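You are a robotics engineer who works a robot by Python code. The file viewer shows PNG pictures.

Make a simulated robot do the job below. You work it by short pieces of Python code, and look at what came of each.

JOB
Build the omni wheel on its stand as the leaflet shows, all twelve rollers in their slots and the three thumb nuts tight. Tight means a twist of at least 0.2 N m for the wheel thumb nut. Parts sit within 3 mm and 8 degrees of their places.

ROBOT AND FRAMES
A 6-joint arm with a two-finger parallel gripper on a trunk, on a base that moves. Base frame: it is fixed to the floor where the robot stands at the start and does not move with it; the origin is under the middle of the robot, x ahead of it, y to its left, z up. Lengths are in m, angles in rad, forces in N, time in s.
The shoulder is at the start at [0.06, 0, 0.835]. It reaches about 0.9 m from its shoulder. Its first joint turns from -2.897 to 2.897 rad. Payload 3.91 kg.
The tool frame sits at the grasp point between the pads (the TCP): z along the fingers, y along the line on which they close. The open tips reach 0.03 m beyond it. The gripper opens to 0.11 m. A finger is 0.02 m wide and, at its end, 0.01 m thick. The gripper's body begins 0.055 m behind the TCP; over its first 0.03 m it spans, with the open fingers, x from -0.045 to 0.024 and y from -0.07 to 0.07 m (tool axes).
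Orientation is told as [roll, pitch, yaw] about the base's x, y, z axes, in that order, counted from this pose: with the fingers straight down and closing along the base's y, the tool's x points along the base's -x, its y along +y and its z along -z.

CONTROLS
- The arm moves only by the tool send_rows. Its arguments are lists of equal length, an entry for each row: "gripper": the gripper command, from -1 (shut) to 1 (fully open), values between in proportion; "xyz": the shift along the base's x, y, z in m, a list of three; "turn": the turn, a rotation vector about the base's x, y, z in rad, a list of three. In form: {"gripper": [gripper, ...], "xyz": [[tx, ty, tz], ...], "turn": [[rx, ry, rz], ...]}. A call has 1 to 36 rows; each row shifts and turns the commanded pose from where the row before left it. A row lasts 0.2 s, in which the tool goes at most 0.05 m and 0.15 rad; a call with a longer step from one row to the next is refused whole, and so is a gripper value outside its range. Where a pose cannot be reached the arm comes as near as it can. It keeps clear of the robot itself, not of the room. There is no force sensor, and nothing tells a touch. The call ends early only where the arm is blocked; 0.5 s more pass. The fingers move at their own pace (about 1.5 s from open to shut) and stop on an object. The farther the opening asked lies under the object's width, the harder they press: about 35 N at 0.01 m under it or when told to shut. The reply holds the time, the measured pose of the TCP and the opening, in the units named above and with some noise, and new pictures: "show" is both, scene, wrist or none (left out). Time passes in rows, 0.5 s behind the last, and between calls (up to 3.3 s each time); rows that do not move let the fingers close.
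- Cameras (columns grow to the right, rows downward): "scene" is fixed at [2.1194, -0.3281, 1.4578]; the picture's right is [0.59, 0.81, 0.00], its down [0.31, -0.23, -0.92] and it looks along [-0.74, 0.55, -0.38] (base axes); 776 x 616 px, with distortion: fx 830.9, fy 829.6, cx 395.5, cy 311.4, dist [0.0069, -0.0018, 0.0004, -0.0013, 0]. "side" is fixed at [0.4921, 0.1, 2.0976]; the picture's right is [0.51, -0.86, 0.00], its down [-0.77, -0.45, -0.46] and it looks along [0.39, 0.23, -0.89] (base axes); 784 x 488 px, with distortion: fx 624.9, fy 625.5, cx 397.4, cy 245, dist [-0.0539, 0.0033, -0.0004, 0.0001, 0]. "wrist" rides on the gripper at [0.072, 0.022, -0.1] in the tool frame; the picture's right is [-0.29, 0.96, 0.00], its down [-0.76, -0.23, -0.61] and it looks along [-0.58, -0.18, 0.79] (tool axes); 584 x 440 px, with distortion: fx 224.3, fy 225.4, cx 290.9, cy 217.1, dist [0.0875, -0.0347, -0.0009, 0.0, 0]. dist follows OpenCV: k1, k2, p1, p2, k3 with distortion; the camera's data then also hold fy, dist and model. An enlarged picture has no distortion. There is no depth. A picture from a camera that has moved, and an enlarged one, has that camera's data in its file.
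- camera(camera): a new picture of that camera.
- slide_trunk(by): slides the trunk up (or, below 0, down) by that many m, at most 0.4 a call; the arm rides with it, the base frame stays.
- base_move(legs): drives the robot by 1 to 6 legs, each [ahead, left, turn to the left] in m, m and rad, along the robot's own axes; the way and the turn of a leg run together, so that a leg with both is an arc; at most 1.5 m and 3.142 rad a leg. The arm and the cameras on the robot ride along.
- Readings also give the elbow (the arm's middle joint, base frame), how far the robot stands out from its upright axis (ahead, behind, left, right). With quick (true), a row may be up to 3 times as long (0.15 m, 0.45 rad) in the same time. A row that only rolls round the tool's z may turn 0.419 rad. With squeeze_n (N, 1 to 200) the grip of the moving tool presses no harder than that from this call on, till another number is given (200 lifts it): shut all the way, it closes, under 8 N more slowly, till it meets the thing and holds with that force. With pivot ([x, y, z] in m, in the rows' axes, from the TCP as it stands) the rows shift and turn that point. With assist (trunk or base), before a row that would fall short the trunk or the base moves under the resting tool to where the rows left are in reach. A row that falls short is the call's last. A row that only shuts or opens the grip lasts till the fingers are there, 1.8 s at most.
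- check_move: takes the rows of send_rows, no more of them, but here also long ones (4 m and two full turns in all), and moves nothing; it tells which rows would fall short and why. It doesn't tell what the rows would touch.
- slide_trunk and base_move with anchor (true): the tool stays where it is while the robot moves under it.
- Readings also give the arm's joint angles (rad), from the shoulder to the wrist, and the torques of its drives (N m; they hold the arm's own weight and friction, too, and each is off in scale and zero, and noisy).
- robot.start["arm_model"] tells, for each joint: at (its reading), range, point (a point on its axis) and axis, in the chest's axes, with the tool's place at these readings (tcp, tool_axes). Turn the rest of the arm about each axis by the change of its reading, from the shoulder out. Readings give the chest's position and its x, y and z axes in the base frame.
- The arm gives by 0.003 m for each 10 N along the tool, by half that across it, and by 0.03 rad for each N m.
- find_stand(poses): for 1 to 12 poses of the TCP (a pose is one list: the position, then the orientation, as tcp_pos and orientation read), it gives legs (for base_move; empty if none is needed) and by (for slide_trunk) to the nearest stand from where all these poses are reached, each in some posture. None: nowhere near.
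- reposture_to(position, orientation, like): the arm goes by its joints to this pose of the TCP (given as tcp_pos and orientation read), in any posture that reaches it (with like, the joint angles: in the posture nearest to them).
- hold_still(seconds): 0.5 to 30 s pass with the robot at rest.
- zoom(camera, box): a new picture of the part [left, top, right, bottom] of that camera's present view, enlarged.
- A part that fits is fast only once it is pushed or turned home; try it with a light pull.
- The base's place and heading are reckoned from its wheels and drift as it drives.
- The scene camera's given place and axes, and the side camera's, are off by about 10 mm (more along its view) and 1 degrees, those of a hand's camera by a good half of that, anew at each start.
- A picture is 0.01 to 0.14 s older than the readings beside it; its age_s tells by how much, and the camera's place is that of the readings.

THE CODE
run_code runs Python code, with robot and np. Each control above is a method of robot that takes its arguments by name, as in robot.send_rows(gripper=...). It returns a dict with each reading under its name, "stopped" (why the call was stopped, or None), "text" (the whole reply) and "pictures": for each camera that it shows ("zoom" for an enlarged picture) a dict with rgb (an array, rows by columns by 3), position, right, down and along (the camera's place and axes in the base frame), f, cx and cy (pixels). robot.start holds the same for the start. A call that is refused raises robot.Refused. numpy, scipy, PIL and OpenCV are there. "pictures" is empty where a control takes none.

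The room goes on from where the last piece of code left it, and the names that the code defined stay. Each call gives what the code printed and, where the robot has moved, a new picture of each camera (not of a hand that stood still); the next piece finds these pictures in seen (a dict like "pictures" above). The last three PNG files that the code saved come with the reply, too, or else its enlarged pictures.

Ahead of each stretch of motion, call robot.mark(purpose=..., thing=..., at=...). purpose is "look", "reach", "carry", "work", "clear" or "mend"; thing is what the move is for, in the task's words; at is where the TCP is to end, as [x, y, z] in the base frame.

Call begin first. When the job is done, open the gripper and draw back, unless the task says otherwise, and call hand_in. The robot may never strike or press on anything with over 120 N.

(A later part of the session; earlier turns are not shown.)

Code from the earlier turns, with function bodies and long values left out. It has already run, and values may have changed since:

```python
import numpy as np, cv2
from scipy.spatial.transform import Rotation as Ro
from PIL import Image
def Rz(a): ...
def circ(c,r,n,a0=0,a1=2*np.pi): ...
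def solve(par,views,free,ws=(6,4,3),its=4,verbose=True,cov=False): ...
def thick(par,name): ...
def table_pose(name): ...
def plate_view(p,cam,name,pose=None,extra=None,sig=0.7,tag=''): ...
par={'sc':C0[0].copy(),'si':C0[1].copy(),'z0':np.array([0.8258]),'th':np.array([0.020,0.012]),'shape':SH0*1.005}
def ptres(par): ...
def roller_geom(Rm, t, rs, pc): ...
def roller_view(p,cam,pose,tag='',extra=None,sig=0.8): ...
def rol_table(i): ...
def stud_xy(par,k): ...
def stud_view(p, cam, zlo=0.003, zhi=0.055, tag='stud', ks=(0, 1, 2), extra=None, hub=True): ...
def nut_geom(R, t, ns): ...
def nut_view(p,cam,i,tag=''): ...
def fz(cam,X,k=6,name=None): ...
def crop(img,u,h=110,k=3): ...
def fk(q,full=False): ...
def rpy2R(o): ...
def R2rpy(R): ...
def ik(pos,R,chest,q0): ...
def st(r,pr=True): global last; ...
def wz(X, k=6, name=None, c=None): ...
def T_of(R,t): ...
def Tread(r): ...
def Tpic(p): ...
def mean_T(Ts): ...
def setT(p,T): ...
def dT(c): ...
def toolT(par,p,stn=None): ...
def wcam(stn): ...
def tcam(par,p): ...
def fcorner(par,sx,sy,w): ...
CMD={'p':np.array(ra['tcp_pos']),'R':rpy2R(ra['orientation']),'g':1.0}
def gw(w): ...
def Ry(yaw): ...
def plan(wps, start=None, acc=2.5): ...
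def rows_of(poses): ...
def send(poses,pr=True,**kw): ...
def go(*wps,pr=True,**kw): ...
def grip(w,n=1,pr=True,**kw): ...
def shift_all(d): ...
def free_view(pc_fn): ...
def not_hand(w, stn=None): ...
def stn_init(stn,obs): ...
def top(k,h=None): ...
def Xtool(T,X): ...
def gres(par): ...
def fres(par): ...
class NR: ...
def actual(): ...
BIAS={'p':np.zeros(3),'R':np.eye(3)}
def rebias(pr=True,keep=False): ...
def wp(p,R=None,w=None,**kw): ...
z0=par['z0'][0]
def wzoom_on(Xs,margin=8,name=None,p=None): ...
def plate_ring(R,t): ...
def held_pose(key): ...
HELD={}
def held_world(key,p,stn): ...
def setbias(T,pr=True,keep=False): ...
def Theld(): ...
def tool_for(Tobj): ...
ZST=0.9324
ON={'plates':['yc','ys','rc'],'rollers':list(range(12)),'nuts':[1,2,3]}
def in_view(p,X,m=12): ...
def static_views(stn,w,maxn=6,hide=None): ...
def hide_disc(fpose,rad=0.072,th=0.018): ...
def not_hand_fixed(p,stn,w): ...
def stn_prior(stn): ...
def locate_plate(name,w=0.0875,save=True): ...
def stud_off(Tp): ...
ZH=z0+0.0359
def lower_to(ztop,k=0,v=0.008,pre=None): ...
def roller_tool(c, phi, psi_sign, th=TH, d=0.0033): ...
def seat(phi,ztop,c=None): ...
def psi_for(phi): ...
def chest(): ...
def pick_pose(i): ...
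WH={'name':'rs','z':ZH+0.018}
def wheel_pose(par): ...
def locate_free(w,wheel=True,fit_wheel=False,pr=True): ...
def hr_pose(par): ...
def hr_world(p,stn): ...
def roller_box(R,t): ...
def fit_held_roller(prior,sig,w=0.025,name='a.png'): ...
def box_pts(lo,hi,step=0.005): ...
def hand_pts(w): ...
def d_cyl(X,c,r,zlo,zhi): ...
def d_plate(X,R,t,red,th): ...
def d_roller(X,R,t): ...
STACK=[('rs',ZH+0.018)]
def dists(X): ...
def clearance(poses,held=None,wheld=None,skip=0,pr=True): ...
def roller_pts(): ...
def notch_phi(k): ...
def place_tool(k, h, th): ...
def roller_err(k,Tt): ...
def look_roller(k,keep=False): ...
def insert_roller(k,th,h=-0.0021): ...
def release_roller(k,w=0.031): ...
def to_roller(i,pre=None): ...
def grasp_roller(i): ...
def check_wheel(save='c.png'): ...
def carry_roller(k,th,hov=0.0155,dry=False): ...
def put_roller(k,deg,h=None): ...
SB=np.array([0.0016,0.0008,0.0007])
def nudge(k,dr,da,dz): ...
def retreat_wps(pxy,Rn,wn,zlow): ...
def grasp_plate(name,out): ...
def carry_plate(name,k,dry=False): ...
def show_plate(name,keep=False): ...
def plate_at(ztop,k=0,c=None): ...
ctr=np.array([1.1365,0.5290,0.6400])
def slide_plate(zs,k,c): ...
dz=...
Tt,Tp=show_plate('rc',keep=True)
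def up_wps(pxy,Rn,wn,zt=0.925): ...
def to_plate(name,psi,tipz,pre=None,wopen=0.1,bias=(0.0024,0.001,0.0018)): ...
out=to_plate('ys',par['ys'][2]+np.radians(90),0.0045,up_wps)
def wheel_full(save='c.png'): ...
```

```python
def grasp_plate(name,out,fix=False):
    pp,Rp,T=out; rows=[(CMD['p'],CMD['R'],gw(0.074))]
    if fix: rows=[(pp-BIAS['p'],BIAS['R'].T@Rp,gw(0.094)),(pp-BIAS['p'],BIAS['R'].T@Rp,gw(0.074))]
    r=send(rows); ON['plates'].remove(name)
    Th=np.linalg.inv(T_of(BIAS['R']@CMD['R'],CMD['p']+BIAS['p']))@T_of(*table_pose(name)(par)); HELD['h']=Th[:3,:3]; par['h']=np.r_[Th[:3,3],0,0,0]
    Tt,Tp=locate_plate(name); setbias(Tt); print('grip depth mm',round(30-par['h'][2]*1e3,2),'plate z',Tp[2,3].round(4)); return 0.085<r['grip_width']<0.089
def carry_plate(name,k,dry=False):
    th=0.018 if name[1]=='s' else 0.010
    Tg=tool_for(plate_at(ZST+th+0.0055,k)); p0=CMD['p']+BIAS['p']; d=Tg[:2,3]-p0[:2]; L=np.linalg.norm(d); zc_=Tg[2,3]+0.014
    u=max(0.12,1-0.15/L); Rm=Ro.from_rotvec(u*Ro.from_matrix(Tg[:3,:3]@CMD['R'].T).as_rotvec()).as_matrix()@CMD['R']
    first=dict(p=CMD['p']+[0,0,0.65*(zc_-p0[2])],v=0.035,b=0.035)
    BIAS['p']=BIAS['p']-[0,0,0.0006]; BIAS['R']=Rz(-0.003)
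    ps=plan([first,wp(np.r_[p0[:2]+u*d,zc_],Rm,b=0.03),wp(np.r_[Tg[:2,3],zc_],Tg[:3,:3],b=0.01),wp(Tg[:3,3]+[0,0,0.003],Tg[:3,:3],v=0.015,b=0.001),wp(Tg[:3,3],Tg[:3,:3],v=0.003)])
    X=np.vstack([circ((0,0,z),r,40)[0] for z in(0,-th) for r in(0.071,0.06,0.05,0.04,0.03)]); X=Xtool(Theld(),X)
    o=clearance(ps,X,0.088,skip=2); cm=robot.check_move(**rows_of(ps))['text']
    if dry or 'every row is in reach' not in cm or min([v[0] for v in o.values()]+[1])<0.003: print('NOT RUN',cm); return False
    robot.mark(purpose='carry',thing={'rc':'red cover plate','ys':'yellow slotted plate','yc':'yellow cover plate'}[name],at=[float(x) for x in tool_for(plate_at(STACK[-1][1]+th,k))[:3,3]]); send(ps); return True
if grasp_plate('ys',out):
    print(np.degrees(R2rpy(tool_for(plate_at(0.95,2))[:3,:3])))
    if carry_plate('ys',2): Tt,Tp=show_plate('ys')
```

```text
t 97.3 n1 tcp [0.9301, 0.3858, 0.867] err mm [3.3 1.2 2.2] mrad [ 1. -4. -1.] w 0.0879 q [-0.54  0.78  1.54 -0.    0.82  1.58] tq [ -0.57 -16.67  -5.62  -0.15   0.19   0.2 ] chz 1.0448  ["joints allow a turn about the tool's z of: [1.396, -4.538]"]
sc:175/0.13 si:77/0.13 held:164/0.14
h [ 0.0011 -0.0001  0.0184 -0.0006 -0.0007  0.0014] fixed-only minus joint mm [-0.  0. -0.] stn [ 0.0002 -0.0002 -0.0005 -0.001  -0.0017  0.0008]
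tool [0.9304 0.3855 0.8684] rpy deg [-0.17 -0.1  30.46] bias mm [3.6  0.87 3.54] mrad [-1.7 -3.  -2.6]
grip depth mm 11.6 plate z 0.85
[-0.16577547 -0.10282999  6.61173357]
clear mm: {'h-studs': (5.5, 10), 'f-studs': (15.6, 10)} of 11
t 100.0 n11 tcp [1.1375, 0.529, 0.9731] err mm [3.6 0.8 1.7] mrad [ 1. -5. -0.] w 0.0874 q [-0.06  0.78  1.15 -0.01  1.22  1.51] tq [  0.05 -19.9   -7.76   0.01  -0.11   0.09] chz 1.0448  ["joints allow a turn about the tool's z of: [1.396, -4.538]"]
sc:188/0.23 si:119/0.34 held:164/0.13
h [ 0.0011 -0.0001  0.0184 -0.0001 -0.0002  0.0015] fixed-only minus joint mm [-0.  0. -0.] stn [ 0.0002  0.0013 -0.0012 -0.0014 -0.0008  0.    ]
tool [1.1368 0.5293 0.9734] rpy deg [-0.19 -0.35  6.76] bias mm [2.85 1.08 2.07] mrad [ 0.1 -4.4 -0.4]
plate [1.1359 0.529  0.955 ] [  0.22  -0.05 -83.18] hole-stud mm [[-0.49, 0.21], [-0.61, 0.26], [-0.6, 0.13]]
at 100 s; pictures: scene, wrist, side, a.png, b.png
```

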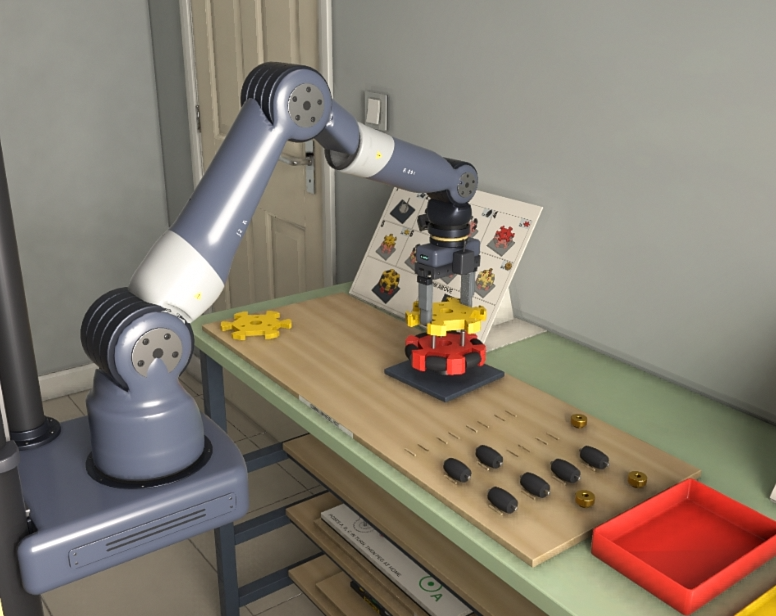

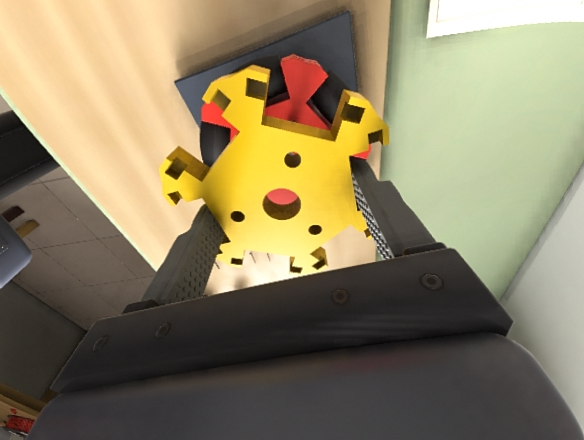

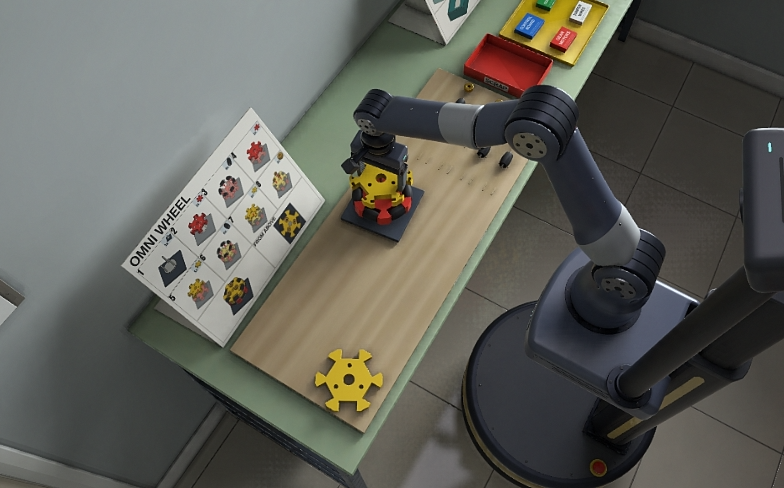

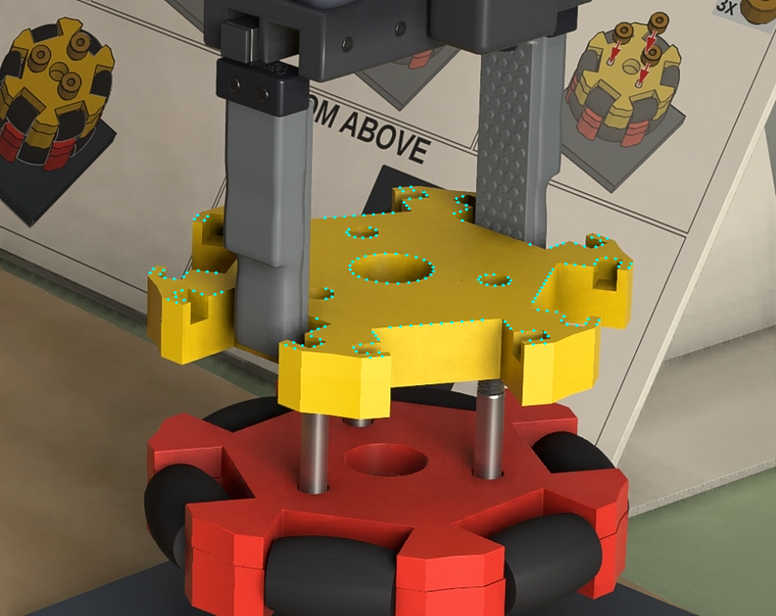

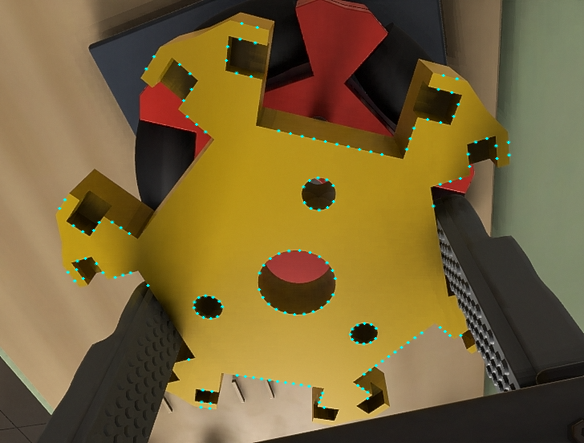

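```python
ctr=np.r_[par['st'][:2],0.640]; BIAS['p']+=[0.0001,0,0.0005]; BIAS['R']=Ro.from_rotvec([0,-0.003,-0.0015]).as_matrix()
dz=slide_plate([0.9525,0.9490,0.9440],2,ctr)
if dz<0.003:
    dz=slide_plate([0.935,0.925,0.918,0.915,0.9138],2,ctr)
Tt,Tp=show_plate('ys',keep=True); print('over hub',(Tp[2,3]-ZH)*1e3)
```

```text
t 100.8 n3 tcp [1.1365, 0.5288, 0.9625] err mm [2.  0.8 2.7] mrad [-0. -8.  1.] w 0.0874 q [-0.06  0.79  1.16 -0.01  1.19  1.51] tq [ -0.01 -19.77  -7.89  -0.03  -0.04   0.05] chz 1.0448  ["joints allow a turn about the tool's z of: [1.396, -4.538]"]
dz mm 0.1
t 102.1 n5 tcp [1.1372, 0.5291, 0.9327] err mm [2.7 1.1 3.1] mrad [-4. -1.  0.] w 0.0874 q [-0.05  0.83  1.18  0.    1.13  1.51] tq [ -0.57 -19.83  -7.21  -0.02  -0.08   0.16] chz 1.0447  ["joints allow a turn about the tool's z of: [1.396, -4.538]"]
dz mm 0.5
sc:186/0.20 si:115/0.33 held:159/0.15
h [ 0.001  -0.0001  0.0176  0.0045  0.0038  0.0019] fixed-only minus joint mm [-0.  0.  0.] stn [-0.0004  0.0009 -0.0014  0.0002 -0.0007 -0.0006]
tool [1.1379 0.5288 0.9329] rpy deg [-0.33 -0.03  6.75] bias mm [3.39 0.82 3.3 ] mrad [-3.5 -1.5  1. ]
plate [1.1369 0.5285 0.9154] [ -0.34  -0.46 -83.2 ] hole-stud mm [[0.39, -0.43], [0.3, -0.39], [0.31, -0.5]]
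over hub 47.33978681277773
at 102 s; pictures: scene, wrist, side, a.png, b.png
```

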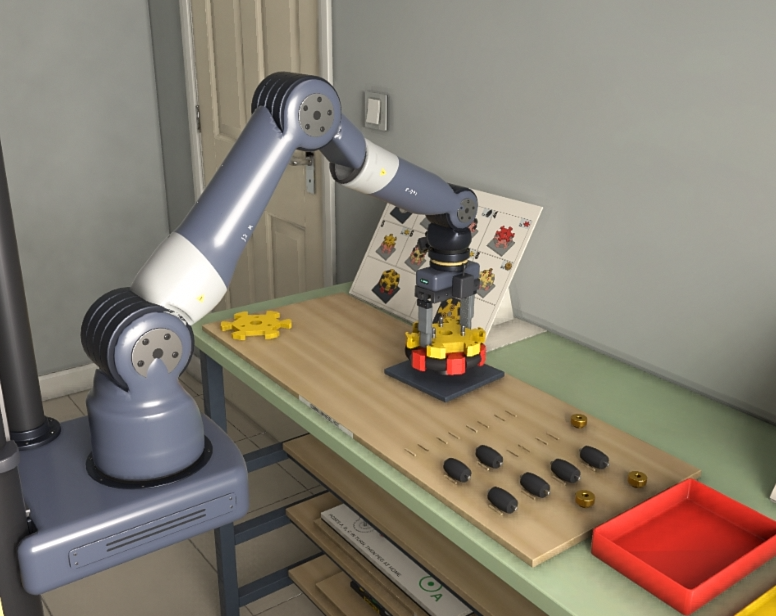

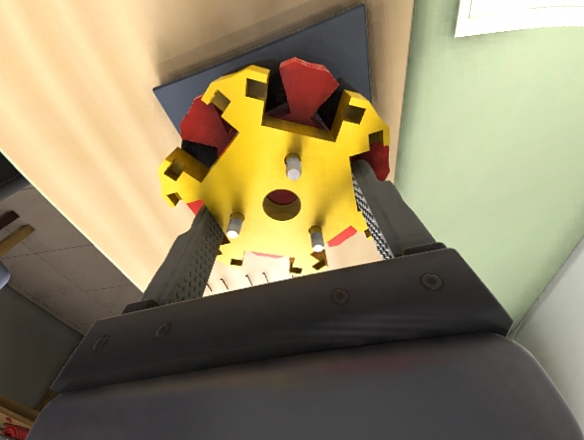

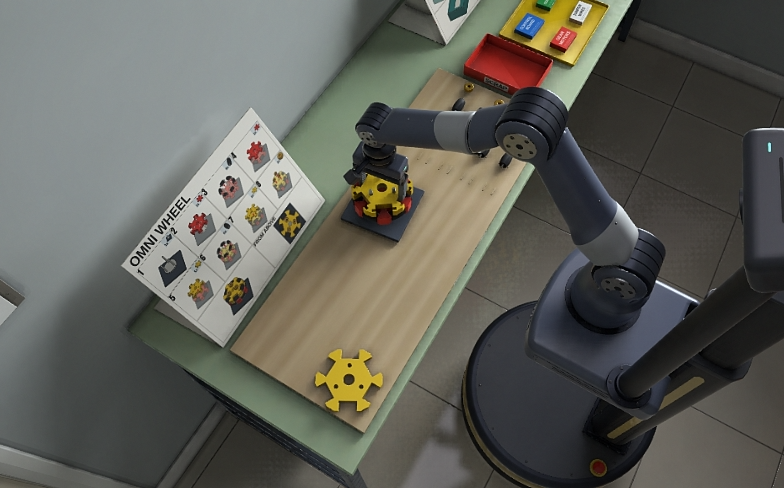

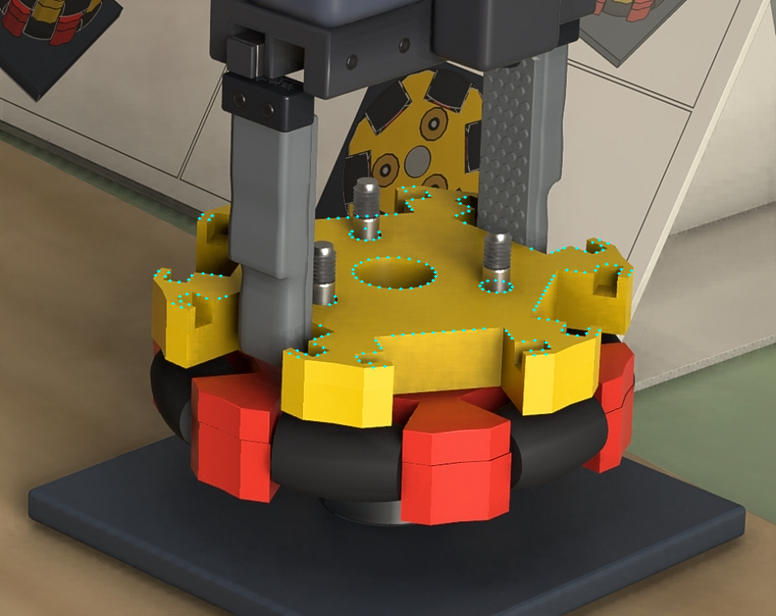

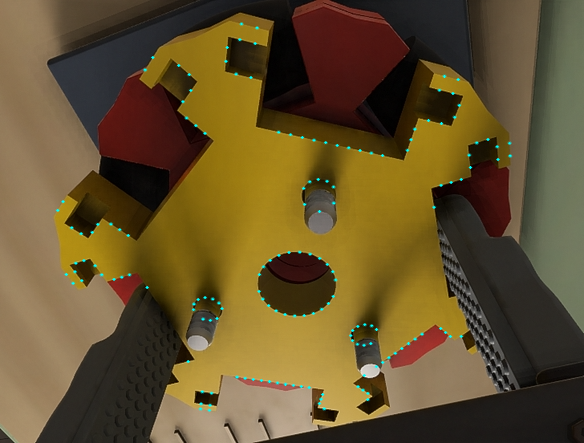

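```python
setbias(Tt,pr=False)
robot.mark(purpose='clear',thing='yellow slotted plate',at=[1.137,0.529,0.98])
grip(0.098)
STACK.append(('ys',ZH+0.046)); WH['name']='ys'; par['wl']=np.array([1.1367,0.5286,0.641,ZH+0.046])
for cz in(0.96,1.0,1.045,1.08,1.11):
    ch=(np.r_[chest()[0][:2],cz],Rz(np.pi/2)); s='%.3f'%cz
    for k,deg in[(0,31),(1,21),(2,31),(3,25),(4,31),(5,25)]:
        phi=notch_phi(k); ps_,sg=psi_for(phi); T=roller_tool(seat(phi,par['wl'][3]),phi,sg,np.radians(deg),0.003)
        qs=[q if e<1e-4 else q*np.nan for up in(0,0.05) for q,e in [ik(T[:3,3]+[0,0,up],T[:3,:3],ch,[0,0.8,0,1,0,1.2,np.radians(90-ps_)])]]
        s+=' |k%d psi%d q4 %.2f q5 %.2f q6 %.2f/%.2f q7 %.2f'%(k,ps_,qs[1][3],qs[0][4],qs[0][5],qs[1][5],qs[0][6])
    print(s)
PB=np.array([0.0034,0.0009,0.0025])
pp,Rp=pick_pose(8)
ok=to_roller(8,up_wps(pp[:2],Rp,0.04)) and grasp_roller(8)
wheel_full()
```

```text
t 102.9 n1 tcp [1.1373, 0.5291, 0.9323] err mm [2.8 1.1 2.7] mrad [-4. -2. -7.] w 0.0979 q [-0.05  0.84  1.18 -0.    1.13  1.52] tq [ -0.69 -18.94  -6.78  -0.02  -0.09   0.14] chz 1.0448  ["joints allow a turn about the tool's z of: [1.396, -4.538]"]
0.960 |k0 psi126 q4 0.29 q5 0.39 q6 1.95/2.09 q7 -0.73 |k1 psi6 q4 nan q5 -0.02 q6 2.19/nan q7 1.51 |k2 psi66 q4 0.45 q5 -0.42 q6 1.86/1.98 q7 0.67 |k3 psi126 q4 1.32 q5 -0.48 q6 1.08/1.20 q7 -0.09 |k4 psi6 q4 1.71 q5 0.10 q6 0.47/0.63 q7 1.41 |k5 psi66 q4 1.25 q5 0.47 q6 1.16/1.27 q7 -0.01
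1.000 |k0 psi126 q4 0.41 q5 0.38 q6 1.87/1.98 q7 -0.77 |k1 psi6 q4 nan q5 -0.02 q6 2.03/nan q7 1.52 |k2 psi66 q4 0.54 q5 -0.41 q6 1.77/1.88 q7 0.70 |k3 psi126 q4 1.38 q5 -0.51 q6 0.99/1.10 q7 -0.04 |k4 psi6 q4 1.78 q5 0.13 q6 0.35/0.50 q7 1.37 |k5 psi66 q4 1.31 q5 0.49 q6 1.07/1.18 q7 -0.06
1.045 |k0 psi126 q4 0.49 q5 0.37 q6 1.78/1.88 q7 -0.81 |k1 psi6 q4 0.16 q5 -0.02 q6 1.91/2.05 q7 1.52 |k2 psi66 q4 0.62 q5 -0.40 q6 1.69/1.78 q7 0.74 |k3 psi126 q4 1.44 q5 -0.55 q6 0.89/1.00 q7 0.03 |k4 psi6 q4 1.83 q5 0.21 q6 0.22/0.37 q7 1.29 |k5 psi66 q4 1.36 q5 0.53 q6 0.97/1.08 q7 -0.12
1.080 |k0 psi126 q4 0.54 q5 0.37 q6 1.72/1.81 q7 -0.83 |k1 psi6 q4 0.25 q5 -0.02 q6 1.84/1.95 q7 1.52 |k2 psi66 q4 0.65 q5 -0.40 q6 1.63/1.72 q7 0.77 |k3 psi126 q4 1.47 q5 -0.58 q6 0.82/0.92 q7 0.09 |k4 psi6 q4 1.86 q5 0.40 q6 0.12/0.26 q7 1.10 |k5 psi66 q4 1.39 q5 0.56 q6 0.91/1.00 q7 -0.17
1.110 |k0 psi126 q4 0.56 q5 0.36 q6 1.67/1.75 q7 -0.85 |k1 psi6 q4 0.29 q5 -0.02 q6 1.79/1.88 q7 1.52 |k2 psi66 q4 0.67 q5 -0.40 q6 1.59/1.66 q7 0.79 |k3 psi126 q4 1.48 q5 -0.62 q6 0.77/0.86 q7 0.14 |k4 psi6 q4 1.88 q5 1.11 q6 0.05/0.17 q7 0.38 |k5 psi66 q4 1.41 q5 0.58 q6 0.85/0.94 q7 -0.22
clear mm: {'f-studs': (15.1, 1), 'f-stack': (9.9, 1), 'f-rollers': (7.5, 12), 'f-board': (9.3, 12)} of 13
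t 106.5 n13 tcp [1.4864, 0.5184, 0.8713] err mm [2.8 2.  2.4] mrad [-3. -0. -5.] w 0.0406 q [0.54 1.12 0.83 0.   1.19 1.02] tq [ -0.4  -22.52  -7.62  -0.05   0.06   0.13] chz 1.0448  ["joints allow a turn about the tool's z of: [1.92, -4.014]"]
tool [1.4865 0.5175 0.8705] rpy deg [-0.06  0.1   0.47] bias mm [2.87 1.05 1.54] mrad [-1.   1.8 -4.8]
off mm [-0.53  0.15 -0.96]
t 107.6 n2 tcp [1.487, 0.5169, 0.8717] err mm [2.9 0.6 1.8] mrad [-4. -0. -5.] w 0.0237 q [ 0.55  1.12  0.83 -0.    1.19  1.02] tq [ -0.28 -22.65  -7.12  -0.01   0.01   0.14] chz 1.0448  ["joints allow a turn about the tool's z of: [1.92, -4.014]"]
w 0.0237 expected [-0.04  0.33 27.29]
held roller mm [ 0.1  -0.01 27.29] deg [-0.1  -0.09] sd [0.1  0.08 0.13 4.63 8.54] n 29 med 0.09
wsc:239/0.13 wsi:232/0.14
top plate [1.1368 0.5284 0.6356 0.9141] tilt deg [-0.01  0.  ] height over hub mm 46.07
at 108 s; pictures: scene, wrist, side, a.png, c.png
```

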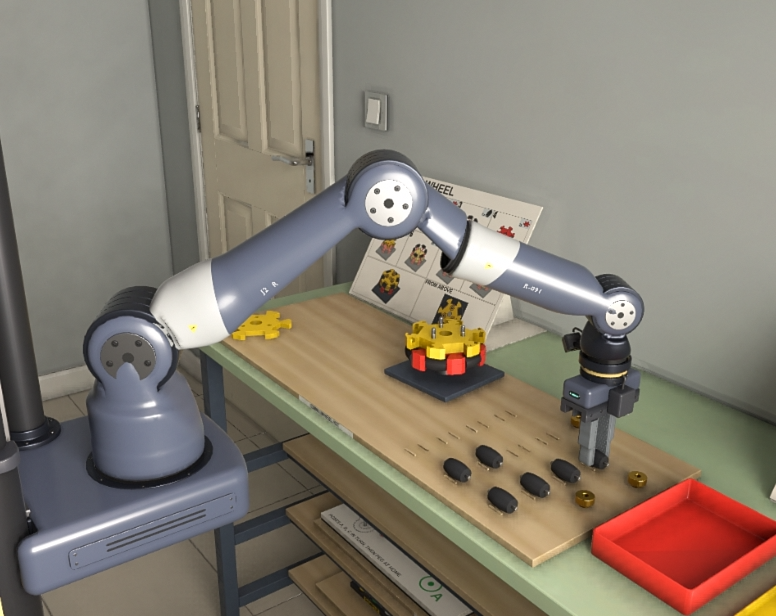

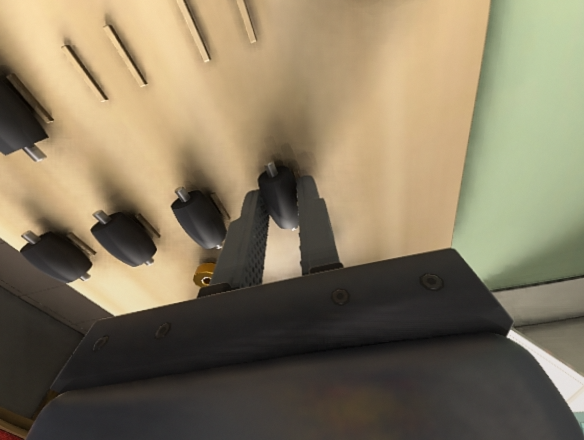

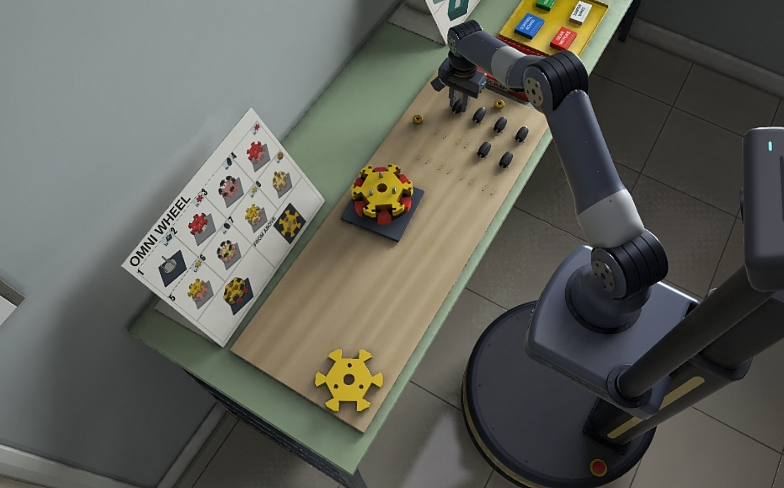

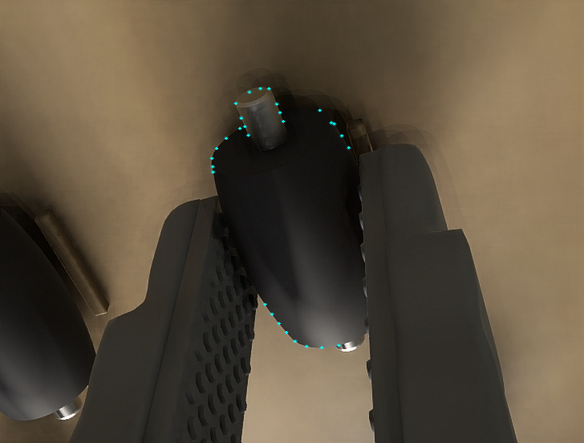

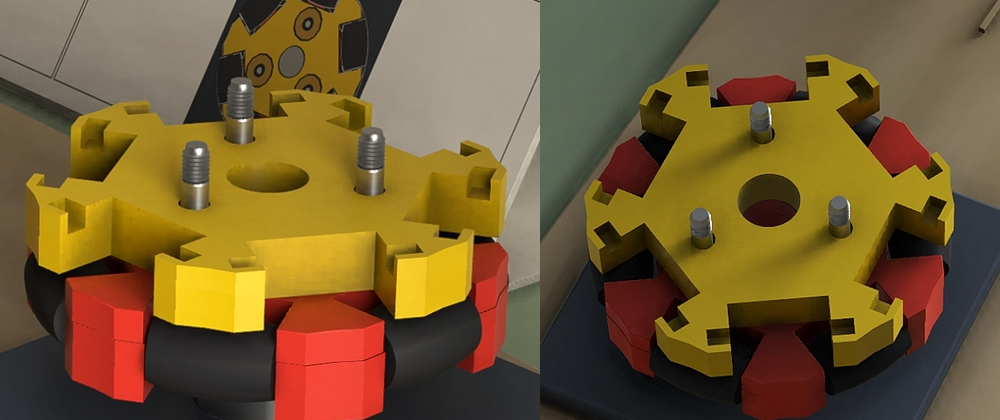

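```python
def psi_for(phi):
    o=[((np.degrees(phi)-90*s+145)%360-145,s) for s in(1,-1)]
    return min(o,key=lambda x:abs(x[0]-(0 if abs((np.degrees(phi)%360)-36.5)<5 else 40)))
def put_roller(k,deg,h=None):
    global SB
    th=np.radians(deg); d=0.03-par['hr'][2]; SB=BIAS['p']+[-0.0002,0,0]
    if h is None: h=-min(0.003,(0.014*np.sin(th)-d-0.0009)/np.cos(th))
    if not carry_roller(k,th): return False
    e=look_roller(k)
    if max(abs(e[0]),abs(e[1]))>4: print('large offset'); return False
    e=insert_roller(k,th,h)
    return abs(e[0])<0.9 and abs(e[1])<1.3 and e[2]<max(h*1e3+1.5,0.2)
print(put_roller(0,31))
```

```text
clear mm: {'h-studs': (11.9, 11), 'f-studs': (7.3, 12), 'f-stack': (10.9, 12), 'h-stack': (5.7, 12)} of 13
t 111.0 n13 tcp [1.1948, 0.5715, 0.9532] err mm [2.6 1.2 1.9] mrad [-2.  1. -0.] w 0.0237 q [0.17 1.18 0.54 0.38 1.81 2.35] tq [ -0.13 -23.3   -8.08   0.4    0.5    0.08] chz 1.0448  ["joints allow a turn about the tool's z of: [0.524, -5.236]"]
held roller mm [ 0.19 -0.01 27.25] deg [-0.12 -0.04] sd [0.15 0.1  0.27 4.23 6.26] n 36 med 0.09
wheel:137/0.15
tool [1.1945 0.571  0.9531] rpy deg [-31.05  -0.15 -53.69] bias mm [2.27 0.74 1.82] mrad [-3.  -1.1  0.5]
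roller: radial -0.37 axial 0.23 height 15.67 mm; yaw -0.02 pitch -0.12 deg
t 112.3 n5 tcp [1.1947, 0.5713, 0.9351] err mm [2.  1.  2.5] mrad [-6. -1. -0.] w 0.0237 q [0.17 1.2  0.56 0.37 1.78 2.34] tq [ -0.16 -23.38  -7.44   0.41   0.34   0.04] chz 1.0448  ["joints allow a turn about the tool's z of: [0.524, -5.236]"]
held roller mm [ 0.15 -0.01 27.27] deg [-0.14 -0.11] sd [0.18 0.1  0.28 4.72 6.9 ] n 33 med 0.11
wheel:148/0.13
tool [1.195  0.5704 0.9347] rpy deg [-31.05  -0.17 -53.65] bias mm [2.32 0.15 2.08] mrad [-5.5 -1.8  1.6]
roller: radial -0.33 axial -0.62 height -2.75 mm; yaw -0.12 pitch -0.20 deg
True
at 112 s; pictures: scene, wrist, side, a.png, b.png, c.png
```

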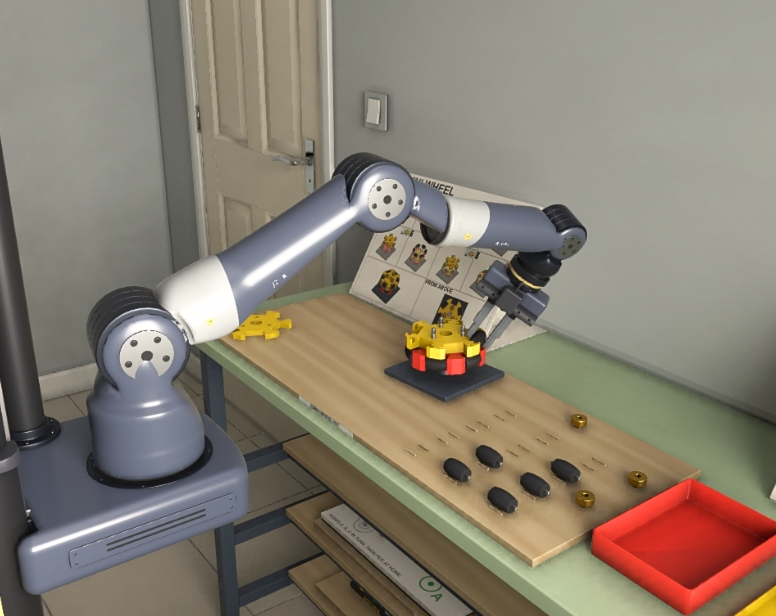

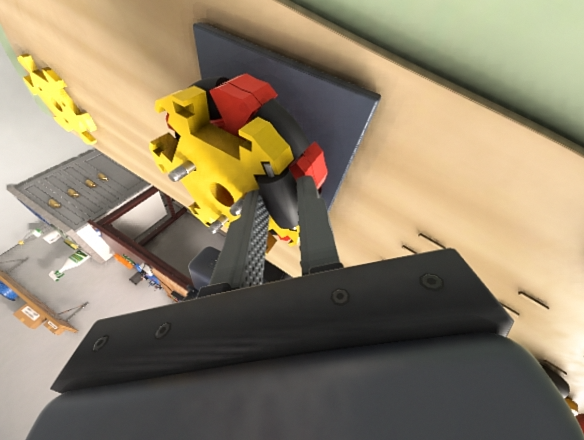

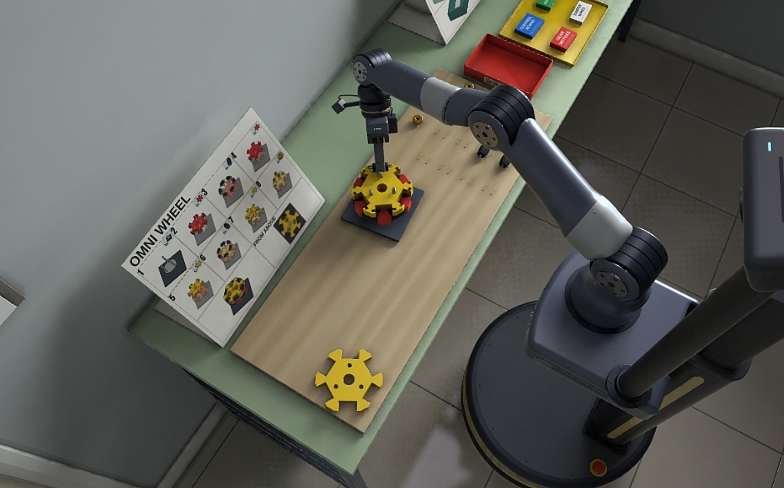

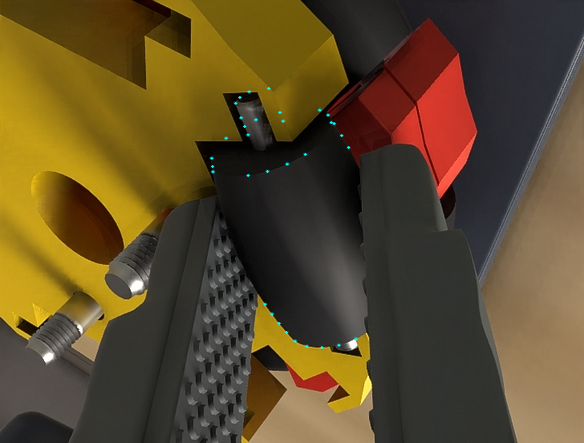

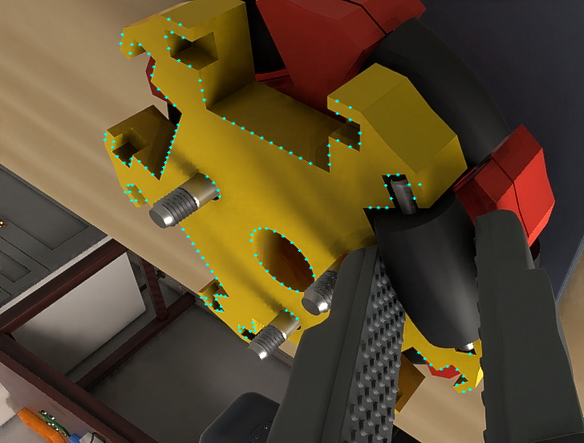

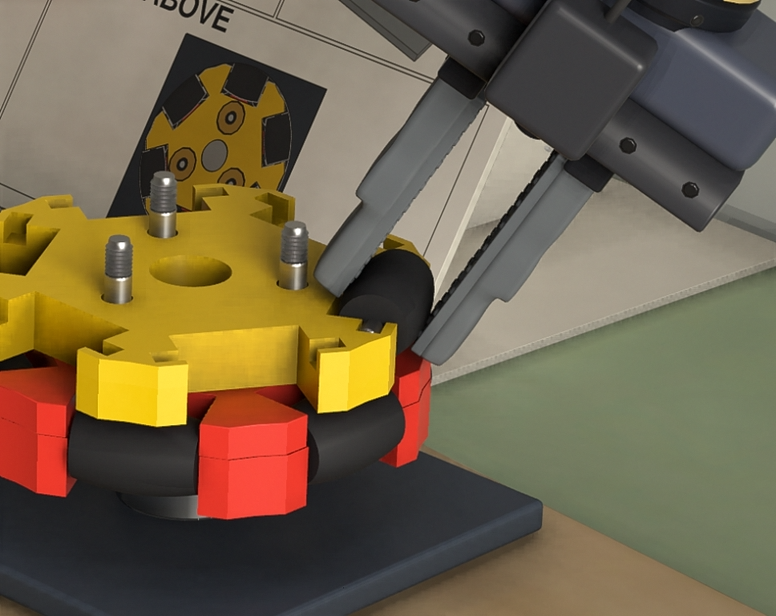

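```python
release_roller(0,0.0295)
PB=np.array([0.0028,0.0008,0.0019])
ok=to_roller(9) and grasp_roller(9)
def carry_roller(k,th,hov=0.0155,dry=False,thtop=None):
    Tg=place_tool(k,hov,th); p0=CMD['p']+BIAS['p']; c=par['wl'][:2]
    Tu=place_tool(k,0.039,thtop or th); zc_=Tu[2,3]; d=Tu[:2,3]-p0[:2]; L=np.linalg.norm(d); u=min(0.45,max(0.15,1-0.13/L))
    first=dict(p=CMD['p']+[0,0,0.6*(zc_-p0[2])],v=0.035,b=0.035)
    BIAS.update(p=SB.copy(),R=np.eye(3))
    ps=plan([first,wp(np.r_[p0[:2]+u*d,zc_+0.002],Ro.from_rotvec(u*Ro.from_matrix(Tu[:3,:3]@CMD['R'].T).as_rotvec()).as_matrix()@CMD['R'],b=0.04),wp(Tu[:3,3],Tu[:3,:3],b=0.012),wp(Tg[:3,3]+[0,0,0.005],Tg[:3,:3],v=0.022,b=0.001),wp(Tg[:3,3],Tg[:3,:3],v=0.004)])
    o=clearance(ps,roller_pts(),0.024,skip=2); cm=robot.check_move(**rows_of(ps))['text']
    q=np.array(last['joint angles']); qs=[]
    for p_,R_,g_ in ps: q,e=ik(p_+BIAS['p'],R_,chest(),q); qs.append(q)
    qs=np.array(qs); print('q4 min %.2f q6 %.2f..%.2f max step'%(qs[:,3].min(),qs[:,5].min(),qs[:,5].max()),np.abs(np.diff(qs,axis=0)).max(0).round(2))
    if dry or 'every row is in reach' not in cm or min([v[0] for v in o.values()]+[1])<0.002: print('NOT RUN',cm); return False
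    robot.mark(purpose='carry',thing='roller',at=[float(x) for x in place_tool(k,-0.0025,th)[:3,3]]); send(ps); return True
if ok:
    check_wheel(); SB=BIAS['p'].copy(); b0=BIAS['p'].copy()
    carry_roller(1,np.radians(20),dry=True,thtop=np.radians(17))
```

```text
t 113.1 n1 tcp [1.1949, 0.5713, 0.9333] err mm [2.2 1.  0.7] mrad [-6. -1. -0.] w 0.0294 q [0.17 1.2  0.56 0.37 1.78 2.34] tq [  0.02 -23.05  -7.78   0.37   0.47   0.06] chz 1.0448  ["joints allow a turn about the tool's z of: [0.524, -5.236]"]
clear mm: {'f-studs': (12.6, 1), 'f-stack': (16.9, 1), 'f-wrol': (9.2, 1), 'f-rollers': (7.5, 13), 'f-board': (9.3, 13)} of 14
t 116.5 n14 tcp [1.4872, 0.4578, 0.8713] err mm [2.4 1.2 1.8] mrad [-3.  3. -4.] w 0.0392 q [0.6  0.99 1.09 0.   1.06 0.96] tq [ -0.34 -21.21  -6.81   0.     0.03   0.12] chz 1.0448  ["joints allow a turn about the tool's z of: [1.92, -3.84]"]
tool [1.488  0.4572 0.8716] rpy deg [-0.12  0.33  0.49] bias mm [3.14 0.62 2.06] mrad [-2.2  5.7 -4.5]
off mm [ 0.34 -0.18  0.16]
t 117.2 n1 tcp [1.4871, 0.4583, 0.8717] err mm [2.3 1.7 2.2] mrad [-3.  3. -4.] w 0.0233 q [0.6  1.   1.09 0.   1.06 0.96] tq [ -0.37 -20.91  -6.75   0.    -0.04   0.12] chz 1.0448  ["joints allow a turn about the tool's z of: [1.92, -3.84]"]
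w 0.0233 expected [ 0.23 -0.01 27.54]
held roller mm [ 0.51 -0.06 27.56] deg [-0.21 -0.25] sd [0.09 0.08 0.13 4.69 8.43] n 33 med 0.17
wheel [1.1368 0.5284 0.6349 0.9141] rollers (radial, axial, height) [(0, [-0.5, -0.5, -3.8])]
clear mm: {'h-wrol': (18.0, 13), 'h-studs': (16.8, 9), 'h-stack': (5.4, 13), 'f-stack': (12.5, 13)} of 14
q4 min 0.30 q6 1.07..1.92 max step [0.08 0.09 0.   0.16 0.02 0.11 0.07]
NOT RUN every row is in reach
at 117 s; pictures: scene, wrist, side, a.png, c.png
```

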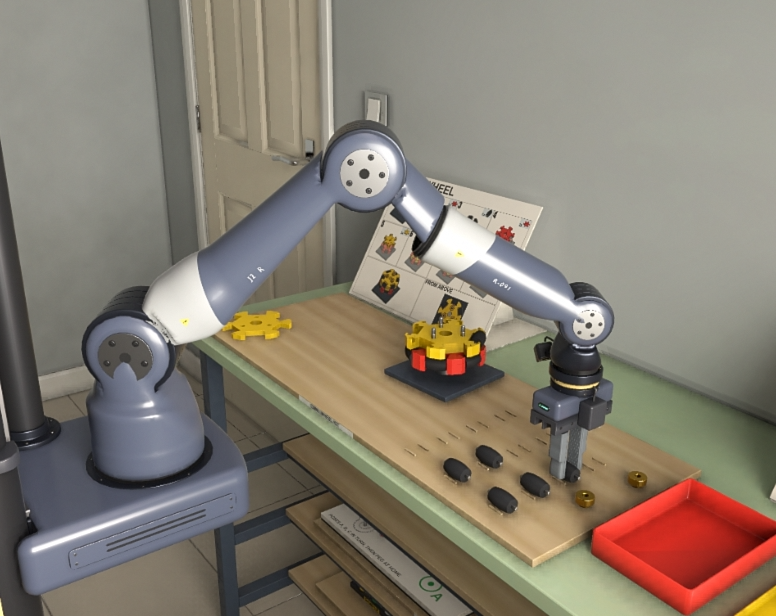

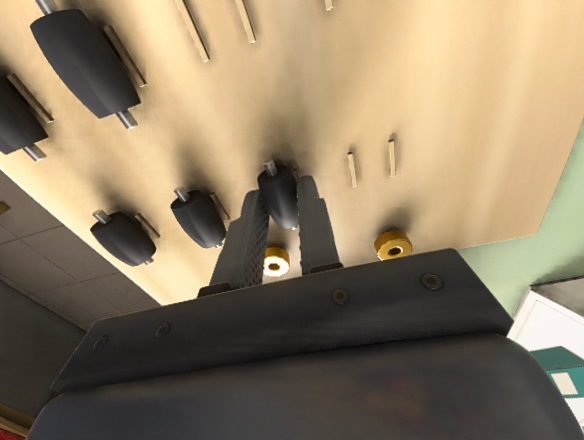

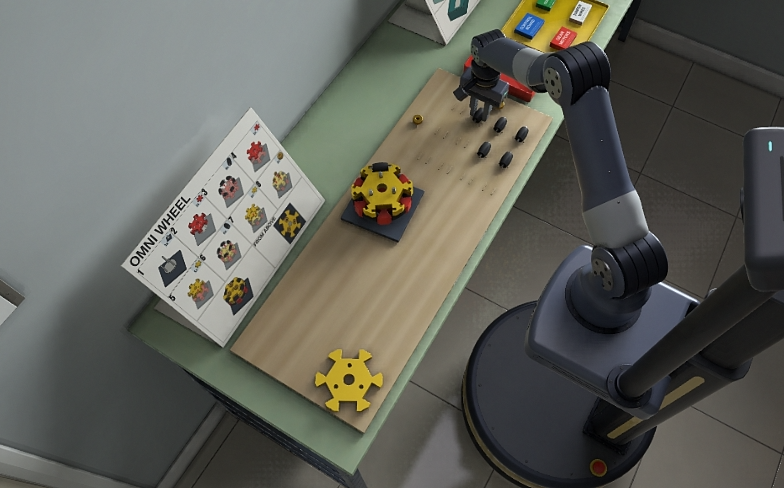

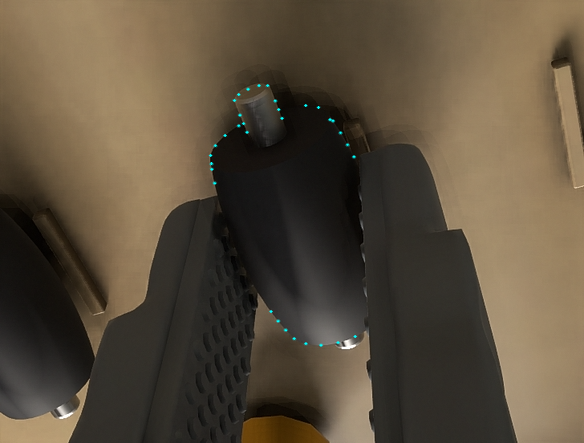

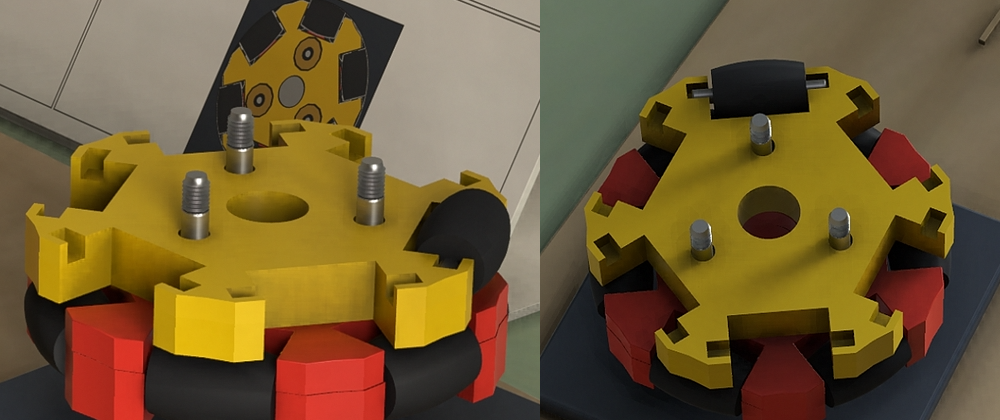

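```python
def put_roller(k,deg,h=None,top=None):
    global SB
    th=np.radians(deg); d=0.03-par['hr'][2]; SB=BIAS['p']+[-0.0003,0.0002,-0.0002]
    if h is None: h=-min(0.003,(0.014*np.sin(th)-d-0.0009)/np.cos(th))
    if not carry_roller(k,th,thtop=np.radians(top) if top else None): return False
    e=look_roller(k)
    if max(abs(e[0]),abs(e[1]))>4: print('large offset'); return False
    e=insert_roller(k,th,h)
    return abs(e[0])<0.9 and abs(e[1])<1.3 and e[2]<max(h*1e3+1.5,0.2)
print(put_roller(1,20,top=17))
```

```text
clear mm: {'h-wrol': (18.0, 13), 'h-studs': (16.7, 9), 'h-stack': (5.4, 13), 'f-stack': (12.5, 13)} of 14
q4 min 0.30 q6 1.07..1.92 max step [0.08 0.09 0.   0.16 0.02 0.11 0.07]
t 120.4 n14 tcp [1.1296, 0.5964, 0.9551] err mm [2.6 2.  1.8] mrad [-3. -3. -1.] w 0.0233 q [-0.07  1.28  0.29 -0.01  1.92  1.53] tq [ -0.38 -24.06  -8.    -0.04   0.47   0.11] chz 1.0442  ["joints allow a turn about the tool's z of: [1.396, -4.538]"]
held roller mm [ 0.66 -0.03 27.38] deg [-0.39 -0.61] sd [ 0.14  0.1   0.26  5.45 10.21] n 37 med 0.19
wheel:141/0.10
tool [1.1294 0.5961 0.9555] rpy deg [-20.11   0.14   5.98] bias mm [2.37 1.66 2.14] mrad [-1.9 -0.5 -2.1]
roller: radial 0.65 axial 0.59 height 15.69 mm; yaw -0.18 pitch -0.30 deg
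t 121.7 n5 tcp [1.1312, 0.5955, 0.9378] err mm [3.3 1.7 1.7] mrad [-4. -8.  2.] w 0.0233 q [-0.06  1.28  0.34 -0.01  1.87  1.53] tq [ -0.62 -24.    -6.98  -0.08   0.78   0.09] chz 1.0442  ["joints allow a turn about the tool's z of: [1.396, -4.538]"]
held roller mm [ 0.76 -0.13 27.28] deg [-1.24 -0.8 ] sd [ 0.2   0.11  0.3   6.16 14.43] n 31 med 0.66
wheel:157/0.16
tool [1.1309 0.595  0.9379] rpy deg [-20.04   0.12   6.1 ] bias mm [3.05 1.2  1.73] mrad [-2.  -6.2  3.2]
roller: radial -0.61 axial -0.73 height -1.81 mm; yaw -1.17 pitch -0.20 deg
True
at 122 s; pictures: scene, wrist, side, a.png, b.png, c.png
```

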